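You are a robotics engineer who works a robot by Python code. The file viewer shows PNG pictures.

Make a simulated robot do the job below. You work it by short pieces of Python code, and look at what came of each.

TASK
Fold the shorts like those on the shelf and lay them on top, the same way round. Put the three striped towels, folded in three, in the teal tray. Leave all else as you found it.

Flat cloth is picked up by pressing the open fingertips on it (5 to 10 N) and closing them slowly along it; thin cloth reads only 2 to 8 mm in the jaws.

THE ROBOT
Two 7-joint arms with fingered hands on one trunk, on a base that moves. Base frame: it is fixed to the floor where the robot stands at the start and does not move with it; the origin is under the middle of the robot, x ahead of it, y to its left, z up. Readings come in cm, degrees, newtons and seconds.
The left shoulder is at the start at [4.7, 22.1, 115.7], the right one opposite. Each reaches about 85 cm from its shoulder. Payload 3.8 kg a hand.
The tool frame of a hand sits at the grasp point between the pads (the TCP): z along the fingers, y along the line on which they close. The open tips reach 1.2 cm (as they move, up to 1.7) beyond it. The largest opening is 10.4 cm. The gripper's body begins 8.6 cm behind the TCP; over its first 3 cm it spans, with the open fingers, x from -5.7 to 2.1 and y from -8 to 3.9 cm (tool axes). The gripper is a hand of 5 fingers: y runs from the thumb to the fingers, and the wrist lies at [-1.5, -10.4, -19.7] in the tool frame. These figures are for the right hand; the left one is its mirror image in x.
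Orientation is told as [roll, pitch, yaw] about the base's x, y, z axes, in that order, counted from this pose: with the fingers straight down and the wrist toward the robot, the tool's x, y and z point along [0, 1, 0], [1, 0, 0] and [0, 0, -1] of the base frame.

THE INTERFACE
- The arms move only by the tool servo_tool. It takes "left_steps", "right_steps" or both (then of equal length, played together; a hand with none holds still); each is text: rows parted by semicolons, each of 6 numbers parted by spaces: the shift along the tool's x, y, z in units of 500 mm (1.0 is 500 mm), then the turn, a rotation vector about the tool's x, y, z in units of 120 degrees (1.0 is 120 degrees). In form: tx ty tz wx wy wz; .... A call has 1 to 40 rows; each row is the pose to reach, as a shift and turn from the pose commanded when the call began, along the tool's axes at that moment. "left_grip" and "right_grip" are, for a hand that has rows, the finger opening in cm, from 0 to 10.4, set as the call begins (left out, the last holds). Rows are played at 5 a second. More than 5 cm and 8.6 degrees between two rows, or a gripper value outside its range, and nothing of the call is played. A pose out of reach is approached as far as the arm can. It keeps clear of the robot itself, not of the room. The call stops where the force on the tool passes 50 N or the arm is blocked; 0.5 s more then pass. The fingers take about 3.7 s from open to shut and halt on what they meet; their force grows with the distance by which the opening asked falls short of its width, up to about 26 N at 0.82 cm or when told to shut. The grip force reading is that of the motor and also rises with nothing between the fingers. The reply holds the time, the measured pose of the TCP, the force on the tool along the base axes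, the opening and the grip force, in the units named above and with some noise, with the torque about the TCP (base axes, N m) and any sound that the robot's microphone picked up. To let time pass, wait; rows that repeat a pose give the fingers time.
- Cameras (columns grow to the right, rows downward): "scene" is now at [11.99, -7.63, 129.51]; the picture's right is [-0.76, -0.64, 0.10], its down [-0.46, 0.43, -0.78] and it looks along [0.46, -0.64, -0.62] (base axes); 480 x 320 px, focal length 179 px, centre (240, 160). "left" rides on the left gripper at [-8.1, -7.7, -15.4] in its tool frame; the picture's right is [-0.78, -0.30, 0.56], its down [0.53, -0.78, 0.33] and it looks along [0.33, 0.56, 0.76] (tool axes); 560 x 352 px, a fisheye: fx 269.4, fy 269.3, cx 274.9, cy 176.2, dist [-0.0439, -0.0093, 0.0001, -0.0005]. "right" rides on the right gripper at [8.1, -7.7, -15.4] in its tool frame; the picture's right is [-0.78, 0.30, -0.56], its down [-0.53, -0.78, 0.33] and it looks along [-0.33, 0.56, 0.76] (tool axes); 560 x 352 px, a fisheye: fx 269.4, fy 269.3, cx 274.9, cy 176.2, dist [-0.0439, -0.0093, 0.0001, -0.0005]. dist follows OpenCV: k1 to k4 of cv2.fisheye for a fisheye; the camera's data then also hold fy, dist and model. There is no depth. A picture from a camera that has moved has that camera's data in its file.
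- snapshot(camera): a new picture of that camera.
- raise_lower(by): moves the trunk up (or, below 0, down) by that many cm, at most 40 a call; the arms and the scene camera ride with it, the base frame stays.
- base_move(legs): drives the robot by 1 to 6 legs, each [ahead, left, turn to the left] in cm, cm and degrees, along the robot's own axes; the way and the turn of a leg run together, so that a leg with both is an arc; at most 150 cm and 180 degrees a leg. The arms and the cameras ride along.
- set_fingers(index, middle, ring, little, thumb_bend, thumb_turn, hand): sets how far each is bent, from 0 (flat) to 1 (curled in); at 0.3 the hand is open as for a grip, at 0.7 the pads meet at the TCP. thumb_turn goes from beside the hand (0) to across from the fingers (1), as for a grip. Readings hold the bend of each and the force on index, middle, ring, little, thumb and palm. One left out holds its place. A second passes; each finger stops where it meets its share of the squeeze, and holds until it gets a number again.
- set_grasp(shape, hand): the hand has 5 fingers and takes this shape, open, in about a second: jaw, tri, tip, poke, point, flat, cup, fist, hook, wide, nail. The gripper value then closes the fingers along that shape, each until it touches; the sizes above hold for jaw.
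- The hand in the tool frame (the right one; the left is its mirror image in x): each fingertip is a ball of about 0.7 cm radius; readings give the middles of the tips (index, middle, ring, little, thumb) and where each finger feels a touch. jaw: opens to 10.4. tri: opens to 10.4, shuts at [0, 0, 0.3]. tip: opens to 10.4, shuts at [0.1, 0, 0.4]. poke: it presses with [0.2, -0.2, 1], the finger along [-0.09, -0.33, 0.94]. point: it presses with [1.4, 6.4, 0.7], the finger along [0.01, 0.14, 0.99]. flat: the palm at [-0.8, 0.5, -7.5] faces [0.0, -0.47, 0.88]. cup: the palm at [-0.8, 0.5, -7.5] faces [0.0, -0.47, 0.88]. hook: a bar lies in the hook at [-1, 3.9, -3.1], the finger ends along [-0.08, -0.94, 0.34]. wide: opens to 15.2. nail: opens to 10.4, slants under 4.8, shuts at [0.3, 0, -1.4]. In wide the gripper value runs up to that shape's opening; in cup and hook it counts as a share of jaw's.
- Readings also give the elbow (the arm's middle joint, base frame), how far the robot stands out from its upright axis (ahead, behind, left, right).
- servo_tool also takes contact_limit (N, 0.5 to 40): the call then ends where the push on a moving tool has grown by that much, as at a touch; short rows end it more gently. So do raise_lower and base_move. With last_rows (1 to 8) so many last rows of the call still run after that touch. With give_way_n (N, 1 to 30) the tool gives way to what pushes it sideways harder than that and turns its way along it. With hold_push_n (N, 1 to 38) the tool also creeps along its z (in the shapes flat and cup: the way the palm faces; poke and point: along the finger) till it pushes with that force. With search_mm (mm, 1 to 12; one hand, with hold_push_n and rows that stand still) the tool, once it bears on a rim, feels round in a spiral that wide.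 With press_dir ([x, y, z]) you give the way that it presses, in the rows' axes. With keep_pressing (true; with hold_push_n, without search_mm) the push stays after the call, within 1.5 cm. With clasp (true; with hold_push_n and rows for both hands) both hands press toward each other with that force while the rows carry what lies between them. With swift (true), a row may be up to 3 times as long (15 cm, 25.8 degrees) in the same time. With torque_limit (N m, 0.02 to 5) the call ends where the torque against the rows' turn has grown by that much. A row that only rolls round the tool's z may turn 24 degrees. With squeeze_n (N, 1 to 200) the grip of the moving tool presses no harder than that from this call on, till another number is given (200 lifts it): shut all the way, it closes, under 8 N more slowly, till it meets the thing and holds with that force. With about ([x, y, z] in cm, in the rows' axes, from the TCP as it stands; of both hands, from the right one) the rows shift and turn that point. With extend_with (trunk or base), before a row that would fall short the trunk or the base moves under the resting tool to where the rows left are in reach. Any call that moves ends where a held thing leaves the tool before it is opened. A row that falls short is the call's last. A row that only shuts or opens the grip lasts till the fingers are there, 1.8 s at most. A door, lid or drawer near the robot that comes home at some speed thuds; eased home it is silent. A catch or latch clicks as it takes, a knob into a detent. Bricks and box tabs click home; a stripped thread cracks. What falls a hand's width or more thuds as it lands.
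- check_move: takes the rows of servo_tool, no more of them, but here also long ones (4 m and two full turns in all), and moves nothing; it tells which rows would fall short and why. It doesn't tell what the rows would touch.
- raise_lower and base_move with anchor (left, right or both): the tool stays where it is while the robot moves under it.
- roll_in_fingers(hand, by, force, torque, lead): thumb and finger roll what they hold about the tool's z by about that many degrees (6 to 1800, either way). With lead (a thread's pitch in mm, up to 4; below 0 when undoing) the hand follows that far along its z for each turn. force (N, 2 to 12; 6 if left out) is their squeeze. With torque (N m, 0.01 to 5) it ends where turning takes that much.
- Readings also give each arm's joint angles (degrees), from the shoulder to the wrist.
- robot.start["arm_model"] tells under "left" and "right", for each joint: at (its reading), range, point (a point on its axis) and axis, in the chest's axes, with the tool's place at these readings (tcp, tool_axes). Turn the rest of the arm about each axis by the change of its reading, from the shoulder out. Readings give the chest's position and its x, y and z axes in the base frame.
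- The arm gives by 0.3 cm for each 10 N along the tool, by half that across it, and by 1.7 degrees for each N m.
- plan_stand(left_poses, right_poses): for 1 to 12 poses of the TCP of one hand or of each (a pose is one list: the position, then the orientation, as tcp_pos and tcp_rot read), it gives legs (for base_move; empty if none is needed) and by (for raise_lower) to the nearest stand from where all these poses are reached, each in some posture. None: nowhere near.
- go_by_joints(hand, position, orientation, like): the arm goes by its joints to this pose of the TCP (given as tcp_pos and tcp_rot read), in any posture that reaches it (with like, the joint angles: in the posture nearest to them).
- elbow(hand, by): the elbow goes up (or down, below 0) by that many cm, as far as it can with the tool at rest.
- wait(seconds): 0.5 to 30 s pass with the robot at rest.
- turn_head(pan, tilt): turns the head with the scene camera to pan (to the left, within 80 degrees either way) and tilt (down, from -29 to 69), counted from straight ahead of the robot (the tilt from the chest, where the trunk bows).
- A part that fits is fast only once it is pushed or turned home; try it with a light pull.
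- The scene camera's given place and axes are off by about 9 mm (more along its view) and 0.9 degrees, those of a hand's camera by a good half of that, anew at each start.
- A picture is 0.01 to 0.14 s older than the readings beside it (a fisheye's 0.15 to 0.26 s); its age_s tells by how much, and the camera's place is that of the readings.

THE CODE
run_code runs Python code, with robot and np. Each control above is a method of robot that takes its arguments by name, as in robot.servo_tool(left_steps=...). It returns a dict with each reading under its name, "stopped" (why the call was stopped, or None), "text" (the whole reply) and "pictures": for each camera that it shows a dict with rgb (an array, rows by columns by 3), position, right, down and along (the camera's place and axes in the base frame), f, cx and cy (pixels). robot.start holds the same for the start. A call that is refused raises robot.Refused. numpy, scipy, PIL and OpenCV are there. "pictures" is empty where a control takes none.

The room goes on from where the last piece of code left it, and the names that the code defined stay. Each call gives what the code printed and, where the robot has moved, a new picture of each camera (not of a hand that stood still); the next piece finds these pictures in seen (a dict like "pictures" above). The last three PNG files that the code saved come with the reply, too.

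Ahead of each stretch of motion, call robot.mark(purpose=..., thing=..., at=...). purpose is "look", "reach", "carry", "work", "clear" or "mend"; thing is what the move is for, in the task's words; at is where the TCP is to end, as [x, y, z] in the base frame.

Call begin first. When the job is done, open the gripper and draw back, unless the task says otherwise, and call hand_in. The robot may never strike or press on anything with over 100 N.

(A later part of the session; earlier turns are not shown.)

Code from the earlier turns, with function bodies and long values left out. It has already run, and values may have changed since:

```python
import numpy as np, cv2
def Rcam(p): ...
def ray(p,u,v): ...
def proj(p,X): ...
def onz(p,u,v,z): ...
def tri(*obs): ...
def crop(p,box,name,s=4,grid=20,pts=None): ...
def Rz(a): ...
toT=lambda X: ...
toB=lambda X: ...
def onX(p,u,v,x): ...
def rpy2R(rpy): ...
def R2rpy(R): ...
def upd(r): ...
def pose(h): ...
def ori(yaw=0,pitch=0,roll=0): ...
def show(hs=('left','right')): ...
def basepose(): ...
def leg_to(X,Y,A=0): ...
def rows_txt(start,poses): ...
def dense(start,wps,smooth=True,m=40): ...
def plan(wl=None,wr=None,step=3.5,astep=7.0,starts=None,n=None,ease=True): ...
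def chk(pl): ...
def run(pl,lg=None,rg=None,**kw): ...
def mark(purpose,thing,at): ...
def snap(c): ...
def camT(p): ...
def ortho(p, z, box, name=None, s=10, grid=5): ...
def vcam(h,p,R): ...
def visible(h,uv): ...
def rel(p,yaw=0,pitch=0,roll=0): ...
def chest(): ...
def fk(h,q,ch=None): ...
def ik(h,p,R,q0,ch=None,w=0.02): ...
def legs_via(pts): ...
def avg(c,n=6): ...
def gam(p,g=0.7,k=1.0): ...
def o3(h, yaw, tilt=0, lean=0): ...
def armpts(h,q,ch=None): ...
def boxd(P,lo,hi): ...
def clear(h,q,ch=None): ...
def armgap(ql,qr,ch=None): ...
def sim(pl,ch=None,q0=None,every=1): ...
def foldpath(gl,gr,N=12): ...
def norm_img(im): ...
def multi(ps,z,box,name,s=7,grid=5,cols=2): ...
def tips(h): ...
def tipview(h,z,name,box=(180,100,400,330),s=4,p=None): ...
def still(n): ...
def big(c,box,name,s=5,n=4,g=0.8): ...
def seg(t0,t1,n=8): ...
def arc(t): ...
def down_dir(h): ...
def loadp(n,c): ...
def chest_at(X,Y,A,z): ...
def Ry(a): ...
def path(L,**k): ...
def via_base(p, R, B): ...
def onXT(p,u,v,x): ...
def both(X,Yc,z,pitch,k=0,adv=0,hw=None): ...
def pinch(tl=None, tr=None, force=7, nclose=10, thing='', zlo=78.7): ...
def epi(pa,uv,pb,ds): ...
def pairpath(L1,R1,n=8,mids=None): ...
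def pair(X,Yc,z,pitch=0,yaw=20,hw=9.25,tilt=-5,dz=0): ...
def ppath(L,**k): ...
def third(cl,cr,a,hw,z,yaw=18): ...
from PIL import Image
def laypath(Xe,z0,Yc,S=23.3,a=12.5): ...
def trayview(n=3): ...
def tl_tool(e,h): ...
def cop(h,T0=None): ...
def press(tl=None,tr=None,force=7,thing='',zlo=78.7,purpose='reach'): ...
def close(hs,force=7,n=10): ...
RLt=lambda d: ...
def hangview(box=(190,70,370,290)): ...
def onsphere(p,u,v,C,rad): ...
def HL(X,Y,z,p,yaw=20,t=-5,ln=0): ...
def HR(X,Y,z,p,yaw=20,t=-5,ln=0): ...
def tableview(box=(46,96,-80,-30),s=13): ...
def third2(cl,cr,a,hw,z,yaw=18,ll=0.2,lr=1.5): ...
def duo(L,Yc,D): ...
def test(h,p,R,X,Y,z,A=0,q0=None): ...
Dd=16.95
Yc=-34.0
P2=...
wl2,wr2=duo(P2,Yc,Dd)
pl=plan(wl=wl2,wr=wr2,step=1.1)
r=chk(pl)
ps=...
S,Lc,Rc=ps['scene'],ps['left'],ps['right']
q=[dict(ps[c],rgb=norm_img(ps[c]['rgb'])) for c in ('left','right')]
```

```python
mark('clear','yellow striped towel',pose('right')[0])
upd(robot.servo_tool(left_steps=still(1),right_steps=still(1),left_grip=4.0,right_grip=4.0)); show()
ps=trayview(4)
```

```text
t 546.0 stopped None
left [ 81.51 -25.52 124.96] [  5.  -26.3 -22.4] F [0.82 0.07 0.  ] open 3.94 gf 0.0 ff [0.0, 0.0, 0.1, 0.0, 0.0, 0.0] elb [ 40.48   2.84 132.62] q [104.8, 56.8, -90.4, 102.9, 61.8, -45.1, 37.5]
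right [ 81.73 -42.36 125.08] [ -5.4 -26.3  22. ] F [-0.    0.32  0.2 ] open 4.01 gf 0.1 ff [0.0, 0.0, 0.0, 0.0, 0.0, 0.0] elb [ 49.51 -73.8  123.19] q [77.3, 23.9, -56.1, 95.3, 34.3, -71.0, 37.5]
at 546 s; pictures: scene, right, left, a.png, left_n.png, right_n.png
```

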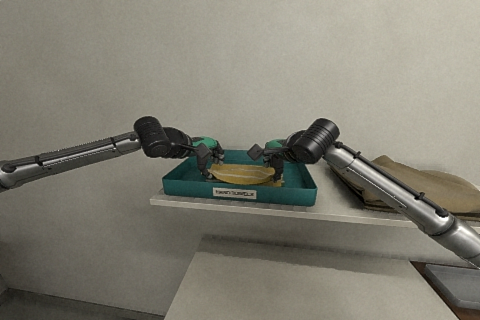

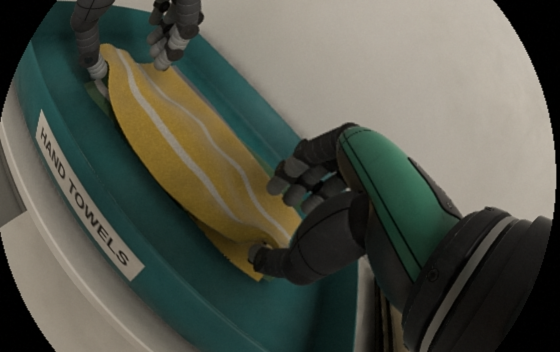

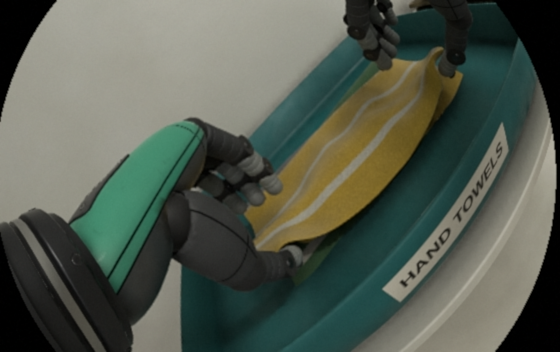

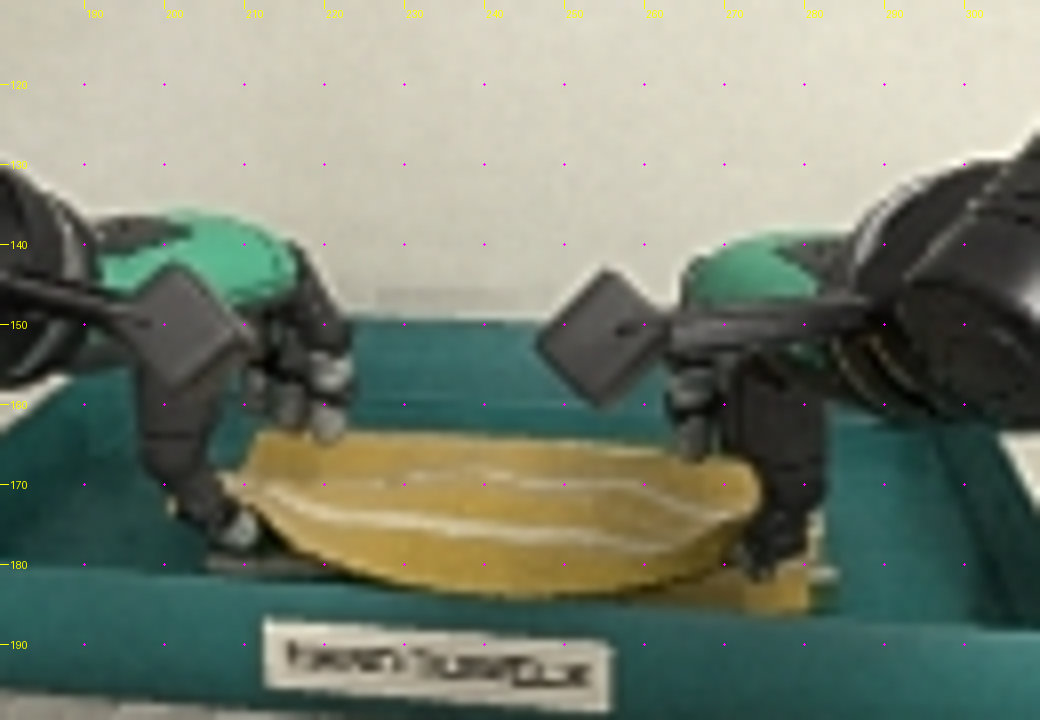

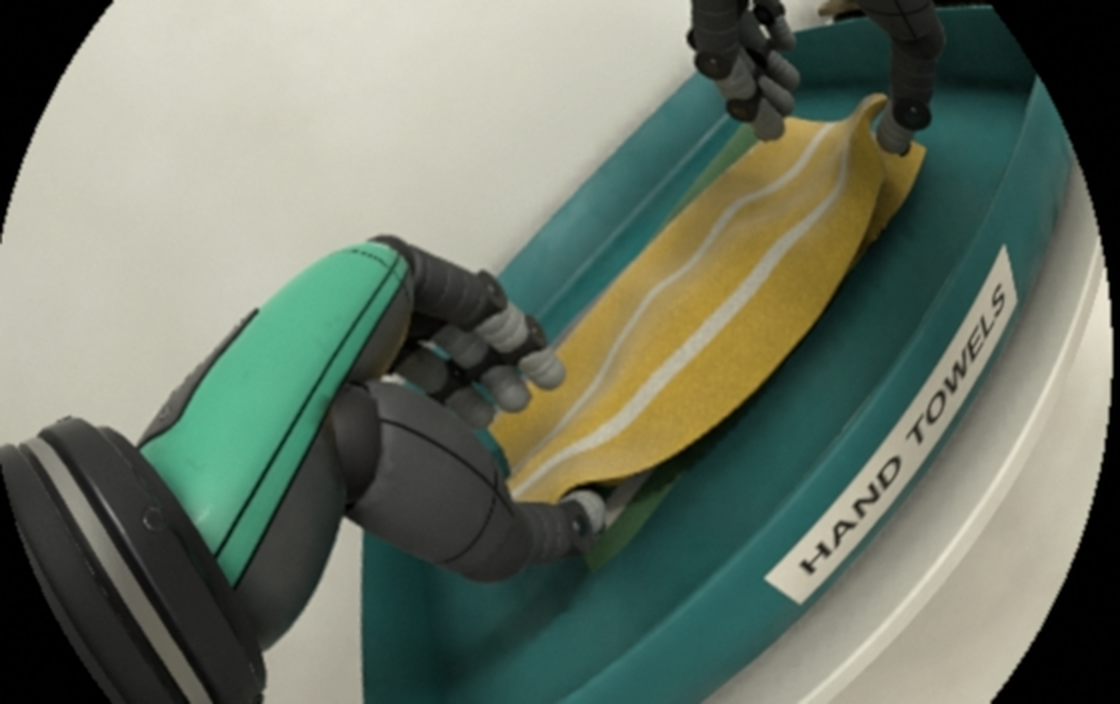

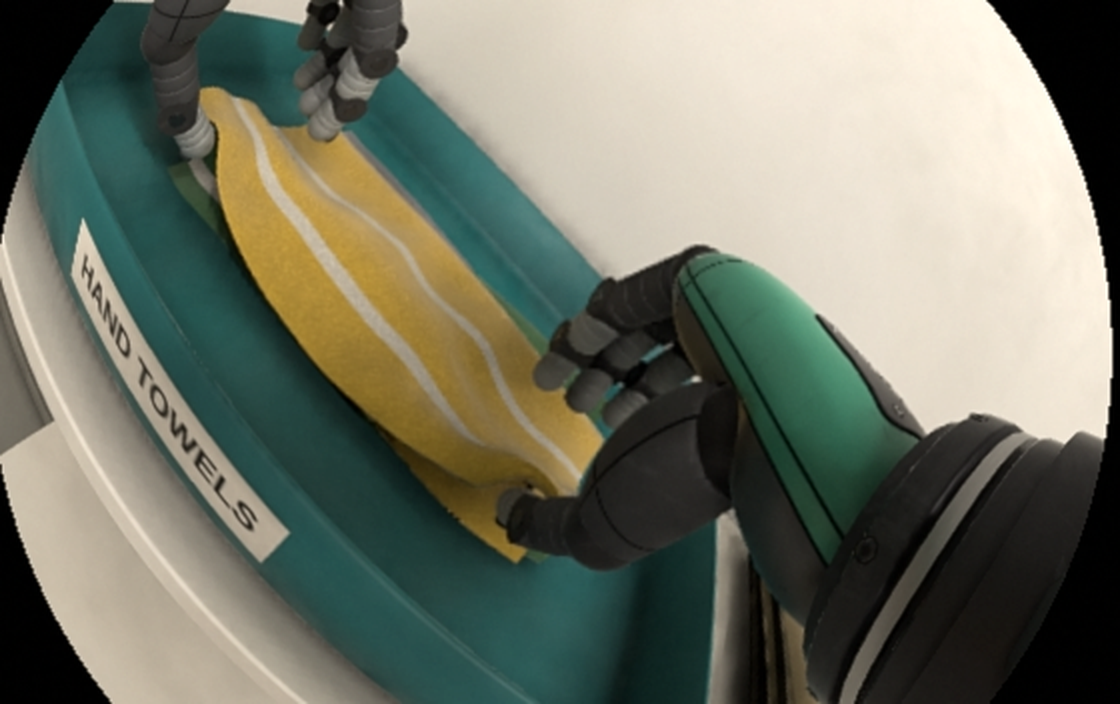

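```python
S,Lc,Rc=ps['scene'],ps['left'],ps['right']
print('left thumb tip',tri((S,209.5,175.5),(Lc,292,256),(Rc,98,70)))
print('left thumb knuckle',tri((S,204.5,172.5),(Rc,88,58)))
print('left thumb mid joint',tri((S,201,164),(Lc,243,274),(Rc,84,20)))
print('right thumb mid joint',tri((S,277.5,170),(Rc,303,268),(Lc,458,20)))
print('label corners',tri((S,212.3,186.5),(Lc,382.5,289),(Rc,42,110)),tri((S,255.5,189.5),(Lc,502,124),(Rc,145,268)))
print(np.round(tips('left'),1),np.round(tips('right'),1))
print('crest on right thumb',tri((S,274,170),(Lc,440,48)),'crest on left thumb',tri((S,207,169.5),(Rc,103,45)))
```

```text
left thumb tip (array([ 78.39, -25.27, 124.24]), [0.26, 0.11, 0.27])
left thumb knuckle (array([ 77.77, -24.05, 124.99]), [0.11, 0.11])
left thumb mid joint (array([ 75.4 , -24.17, 128.24]), [0.36, 0.25, 0.15])
right thumb mid joint (array([ 76.29, -44.15, 127.65]), [0.24, 0.41, 0.21])
label corners (array([ 72.27, -27.96, 123.96]), [0.21, 0.21, 0.29]) (array([ 72.21, -38.73, 123.9 ]), [0.31, 0.2, 0.47])
[[ 83.7 -27.  125.7]
 [ 84.3 -25.5 125.8]
 [ 84.7 -24.  126.2]
 [ 84.9 -22.4 127.6]
 [ 79.3 -24.7 123.5]] [[ 84.  -40.9 125.9]
 [ 84.6 -42.4 126. ]
 [ 84.9 -44.  126.5]
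 [ 85.  -45.4 127.8]
 [ 79.6 -43.3 123.6]]
crest on right thumb (array([ 78.87, -43.58, 126.08]), [0.36, 0.36]) crest on left thumb (array([ 78.1 , -24.67, 126.17]), [0.22, 0.22])
at 546 s; pictures: none, as the robot has not moved
```

```python
wl=[HL(79.4,-24.6,125.2,-19),HL(78.6,-24,128.5,-17),HL(76,-23,136,-20)]
wr=[HR(79.7,-43.3,125.4,-19),HR(78.9,-44,128.7,-17),HR(76,-45,136,-20)]
pl=plan(wl=wl,wr=wr,step=1.3,astep=4)
r=chk(pl); sim(pl,every=3)
if 'every row is in reach' in r['text']:
    mark('clear','yellow striped towel',wr[-1][0])
    run(pl,contact_limit=6); show()
    ps=trayview(5)
```

```text
every row is in reach
left fingertips at the last pose, as now bent (base frame): [[66.0, -48.7, 136.5], [67.1, -47.4, 136.5], [68.0, -46.1, 136.9], [68.8, -44.7, 138.2], [62.4, -44.8, 134.8]]
right fingertips at the last pose, as now bent (base frame): [[59.9, -66.7, 136.5], [60.0, -68.4, 136.5], [59.9, -70.0, 136.8], [59.7, -71.4, 138.2], [54.7, -67.5, 134.8]]
0  | l [ 81 -25 125] e0.0 q[105  57 -90 103  65 -47  36] el[ 40   3 133] c[ 3.9 48.7 18.2] | r [ 81 -43 125] e0.0 q[ 78  24 -56  95  36 -72  37] el[ 50 -74 123] c[ 4.1 39.4 17.9] gap 4.8
3  | l [ 79 -24 126] e0.0 q[108  56 -89 100  77 -55  29] el[ 40   3 134] c[ 5.3 49.1 19.7] | r [ 79 -44 127] e0.0 q[ 81  23 -53  93  45 -80  34] el[ 50 -74 125] c[ 5.5 41.  19.4] gap 6.8
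6  | l [ 78 -24 130] e0.0 q[112  56 -87  98  81 -59  27] el[ 40   3 135] c[ 8.7 49.5 20.6] | r [ 78 -44 130] e0.0 q[ 84  23 -51  92  49 -84  33] el[ 50 -74 127] c[ 8.8 42.8 20.4] gap 8.0
9  | l [ 77 -23 133] e0.0 q[114  57 -85  99  83 -62  26] el[ 39   3 136] c[12.1 49.7 21.9] | r [ 77 -45 133] e0.0 q[ 87  23 -49  93  50 -87  33] el[ 50 -74 128] c[12.1 44.3 21.8] gap 8.9
12  | l [ 76 -23 136] e0.0 q[117  57 -83  98  84 -65  25] el[ 39   3 137] c[14.9 49.7 22.9] | r [ 76 -45 136] e0.0 q[ 90  23 -48  94  51 -89  33] el[ 50 -74 130] c[14.9 45.4 22.9] gap 9.6
t 551.9 stopped None
left [ 75.92 -22.99 136.03] [  2.1 -18.7 -21.2] F [ 0.5   0.38 -0.3 ] open 3.93 gf 0.0 ff [0.0, 0.1, 0.1, 0.0, 0.0, 0.1] elb [ 38.73   2.97 136.82] q [118.2, 57.1, -84.7, 98.3, 84.9, -64.3, 25.1]
right [ 76.07 -45.07 135.98] [ -1.8 -18.7  21.4] F [0.09 0.35 0.3 ] open 4.01 gf 0.0 ff [0.0, 0.1, 0.0, 0.0, 0.0, 0.0] elb [ 49.96 -73.86 129.69] q [90.2, 23.5, -48.1, 93.4, 51.9, -88.4, 33.1]
at 552 s; pictures: scene, right, left, a.png, left_n.png, right_n.png
```

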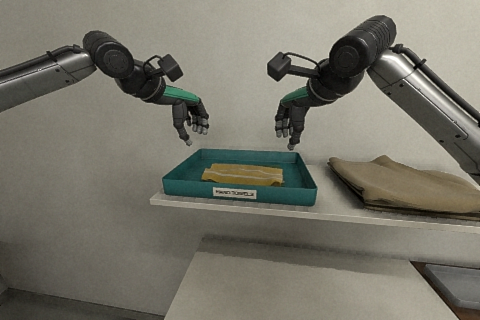

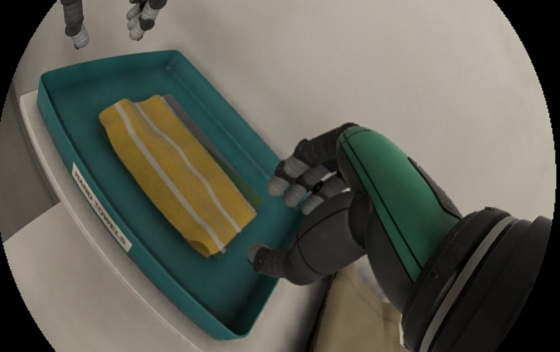

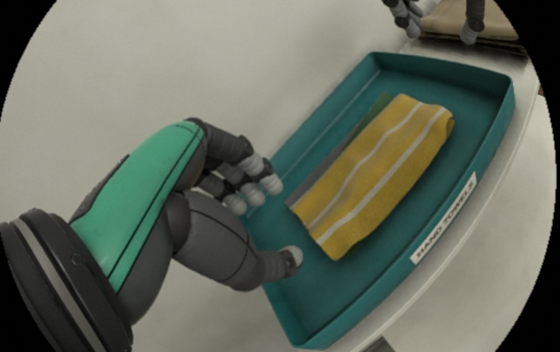

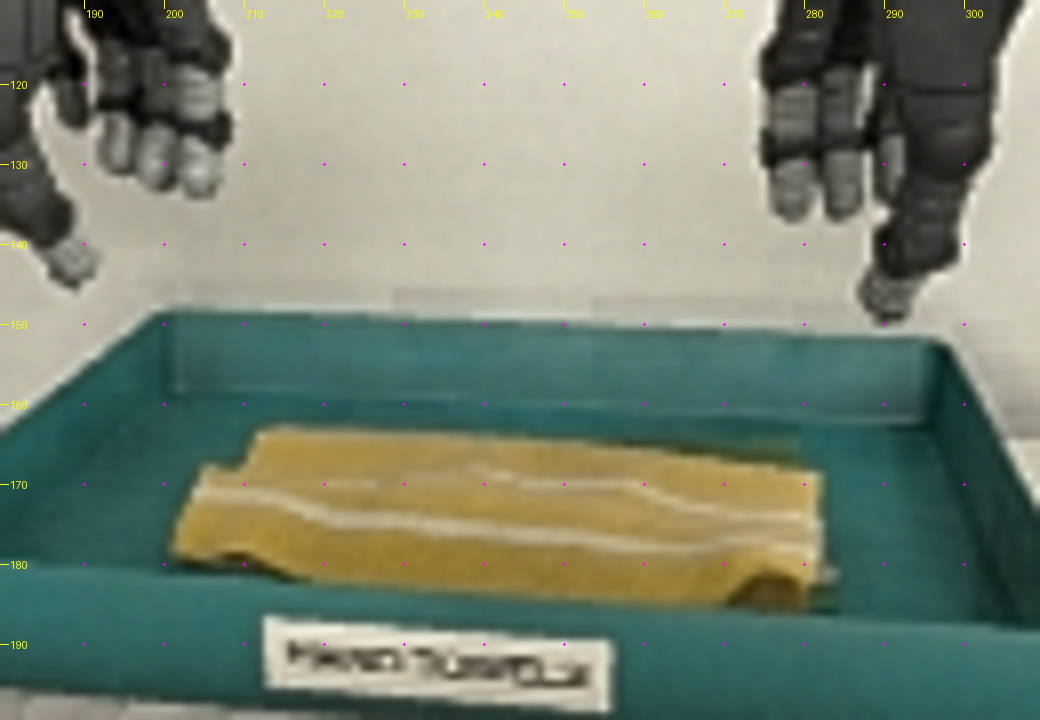

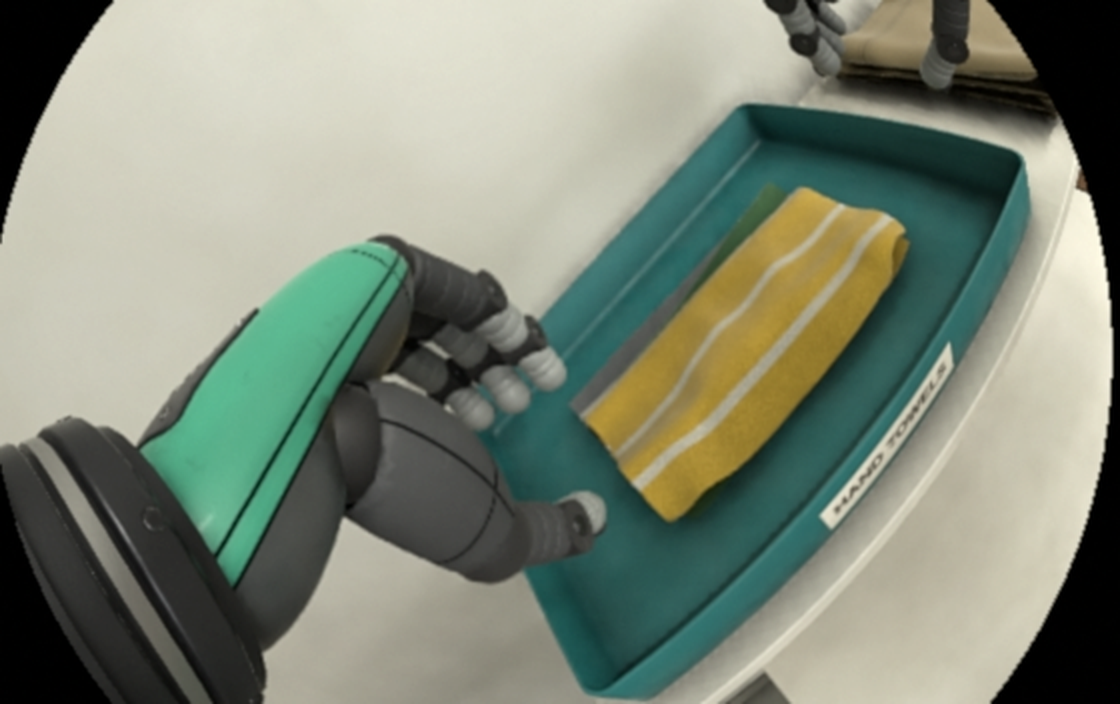

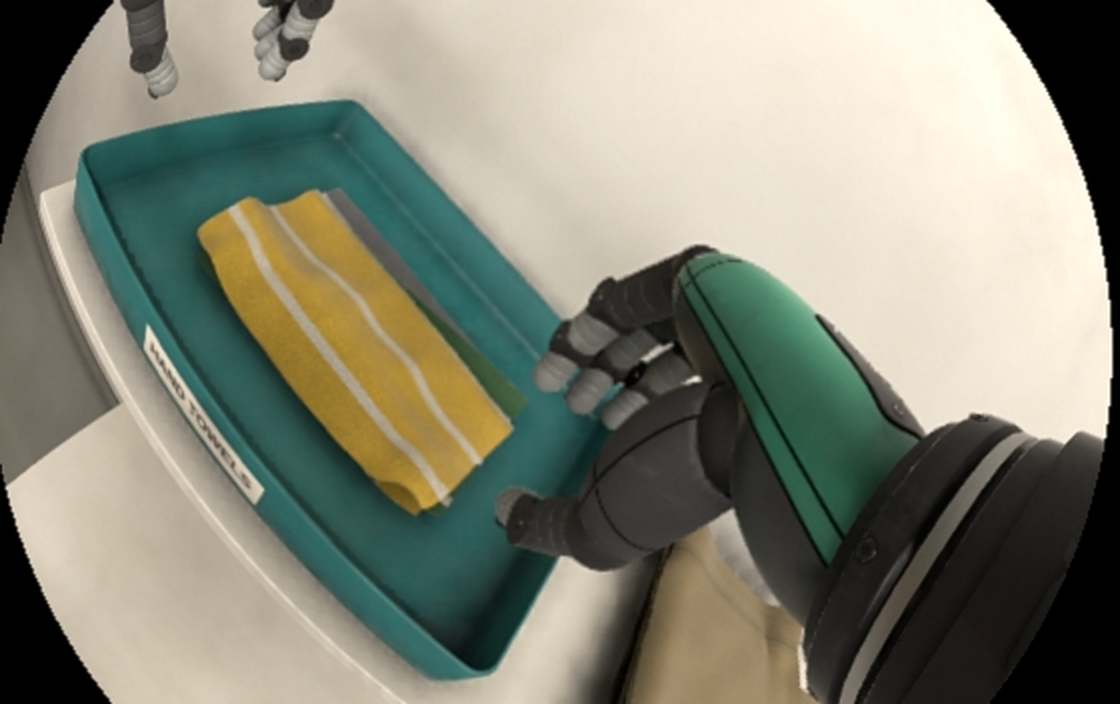

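```python
S,Lc,Rc=ps['scene'],ps['left'],ps['right']
print('near left',tri((S,201.3,179),(Lc,335,260),(Rc,99,117)))
print('far left',tri((S,211.5,163),(Lc,291,208),(Rc,162,95)))
print('far right',tri((S,282,168.5),(Lc,402,94),(Rc,256,214)))
print('near right',tri((S,280.5,186),(Lc,454,122),(Rc,208,257)))
print('s5 left',tri((S,203.5,171),(Lc,318,243),(Rc,116,104)))
print('s5 right',tri((S,281.5,178),(Lc,444,108),(Rc,224,252)))
q=[dict(ps[c],rgb=norm_img(ps[c]['rgb'])) for c in ('left','right')]
multi(q,122.6,(70,102,-54,-14),'m.png',16,2)
p=big('scene',(320,140,480,230),'a.png',7,6)
```

```text
near left (array([ 80.15, -22.13, 122.07]), [0.3, 0.34, 0.35])
far left (array([ 92.09, -22.13, 122.88]), [0.44, 0.42, 0.42])
far right (array([ 89.88, -46.45, 123.  ]), [0.67, 0.36, 0.98])
near right (array([ 79.85, -45.49, 121.51]), [0.51, 0.4, 0.83])
s5 left (array([ 82.56, -22.16, 123.72]), [0.32, 0.34, 0.33])
s5 right (array([ 81.05, -45.93, 123.33]), [0.25, 0.22, 0.4])
at 552 s; pictures: _t.png, m.png, a.png
```

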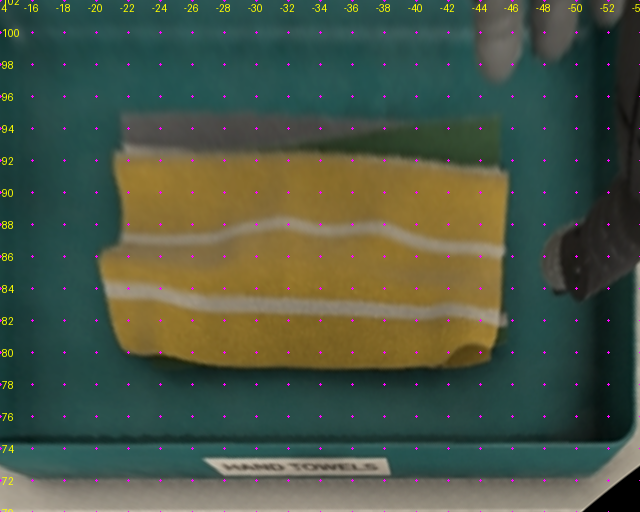

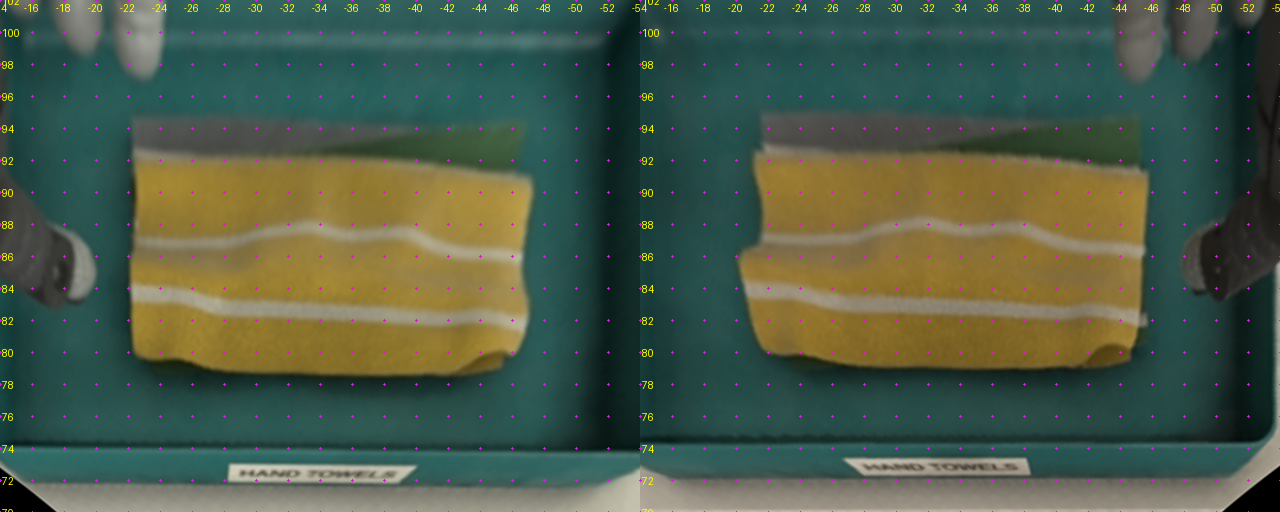

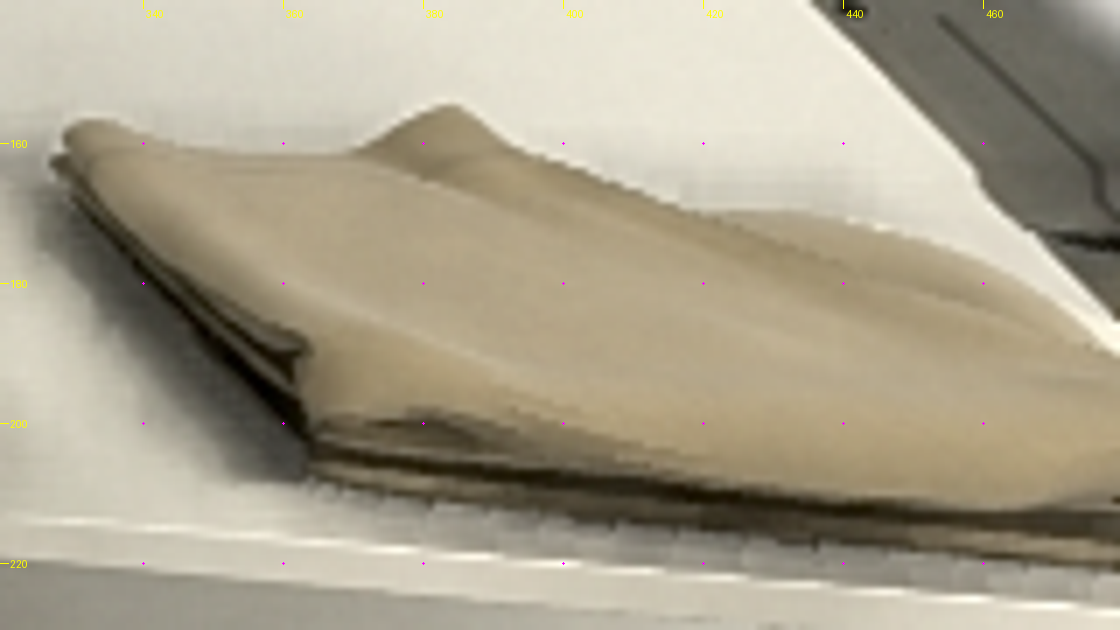

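```python
wl=[HL(61,-19,135,-25)]; wr=[HR(61,-55,135,-25)]
pl=plan(wl=wl,wr=wr,step=2.0)
r=chk(pl); sim(pl,every=3)
if 'every row is in reach' in r['text']:
    mark('clear','yellow striped towel',wr[-1][0])
    run(pl,lg=10.4,rg=10.4); show()
    p=avg('scene',5); Image.fromarray(np.clip(p['rgb']*1.35,0,255).astype(np.uint8)).resize((1440,960),Image.LANCZOS).save('a.png')
```

```text
every row is in reach
left fingertips at the last pose, as now bent (base frame): [[53.1, -40.0, 135.6], [54.2, -38.7, 135.7], [55.1, -37.4, 136.1], [55.8, -36.0, 137.5], [49.7, -36.2, 133.6]]
right fingertips at the last pose, as now bent (base frame): [[42.4, -71.1, 135.7], [42.4, -72.8, 135.8], [42.3, -74.4, 136.2], [42.0, -75.8, 137.5], [37.3, -71.9, 133.6]]
0  | l [ 75 -23 136] e0.0 q[118  58 -85 100  85 -64  26] el[ 38   3 137] c[14.9 49.7 23.7] | r [ 75 -46 136] e0.0 q[ 90  25 -48  96  52 -89  34] el[ 50 -75 129] c[14.8 45.3 23.6] gap 10.5
3  | l [ 71 -22 136] e0.0 q[120  67 -83 111  85 -65  28] el[ 35   6 135] c[14.6 49.7 28.3] | r [ 71 -49 136] e0.0 q[ 86  32 -44 109  55 -93  37] el[ 48 -78 128] c[14.5 44.2 28.2] gap 14.7
6  | l [ 66 -20 135] e0.0 q[121  75 -82 121  86 -67  30] el[ 31   8 134] c[14.5 49.7 32.9] | r [ 66 -52 135] e0.0 q[ 83  40 -39 121  58 -95  40] el[ 46 -82 127] c[14.5 43.2 32.8] gap 18.8
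9  | l [ 62 -19 135] e0.0 q[123  84 -80 129  88 -68  30] el[ 27   9 132] c[15.5 49.7 37.4] | r [ 62 -55 135] e0.0 q[ 79  48 -32 131  64 -97  42] el[ 43 -85 126] c[15.5 42.6 37.4] gap 22.9
10  | l [ 61 -19 135] e0.0 q[124  85 -79 131  89 -68  30] el[ 27   9 132] c[15.8 49.7 38.2] | r [ 61 -55 135] e0.0 q[ 79  49 -31 132  65 -97  42] el[ 42 -85 126] c[15.8 42.5 38.2] gap 23.6
t 554.6 stopped None
left [ 61.01 -18.96 135.  ] [  4.4 -23.4 -22.1] F [ 0.53  0.29 -0.1 ] open 9.71 gf 0.1 ff [0.0, 0.0, 0.1, 0.0, 0.1, 0.0] elb [ 26.77   8.88 131.7 ] q [120.5, 85.2, -76.0, 130.8, 88.8, -68.3, 29.6]
right [ 60.87 -54.96 134.96] [ -4.3 -23.6  21.8] F [0.19 0.38 0.2 ] open 10.1 gf 0.1 ff [0.0, 0.1, 0.0, 0.0, 0.0, 0.0] elb [ 42.44 -85.44 126.5 ] q [78.7, 49.5, -30.8, 132.7, 65.0, -96.9, 42.5]
at 556 s; pictures: scene, right, left, a.png
```

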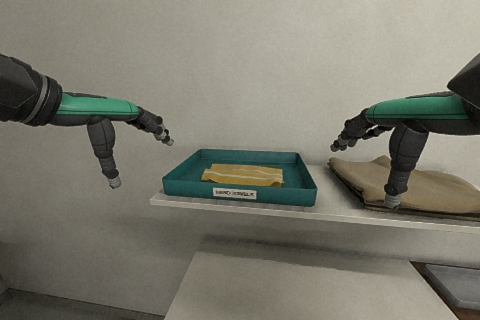

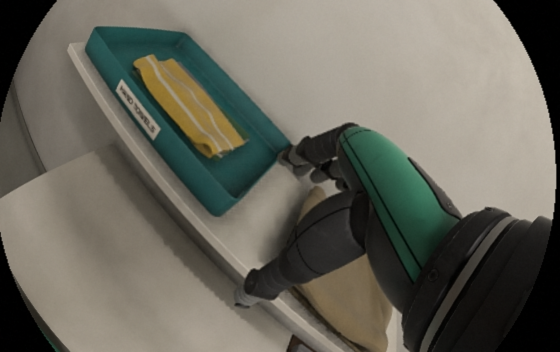

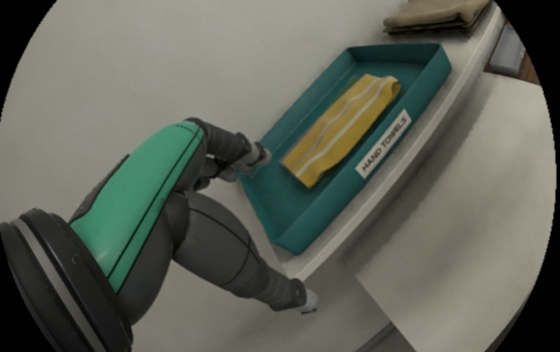

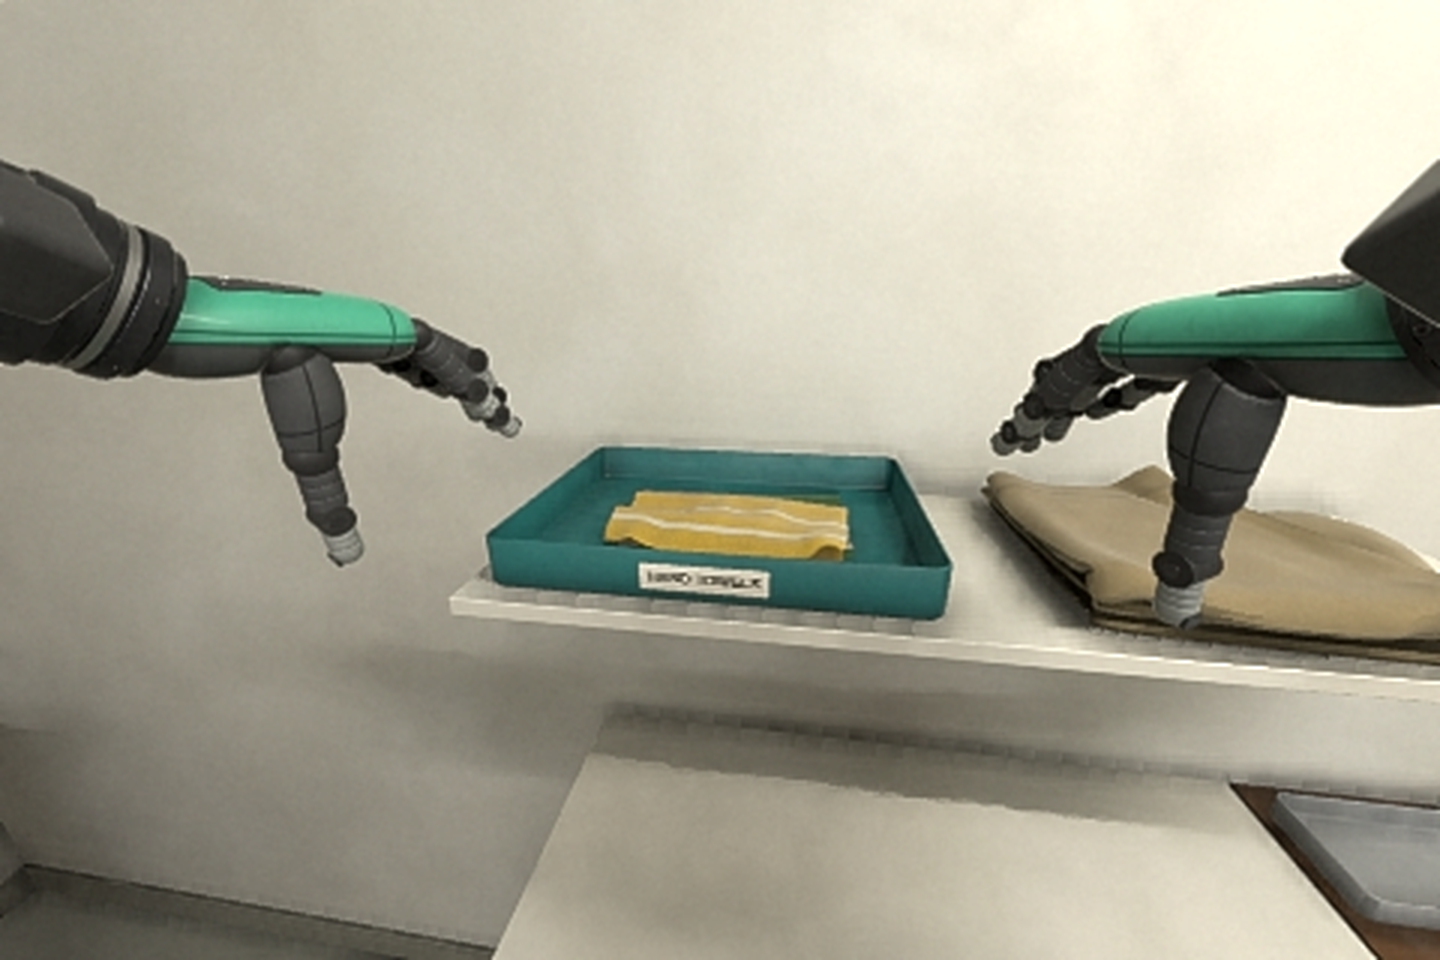

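Request:
hand_in()

```text
Handed in.
```

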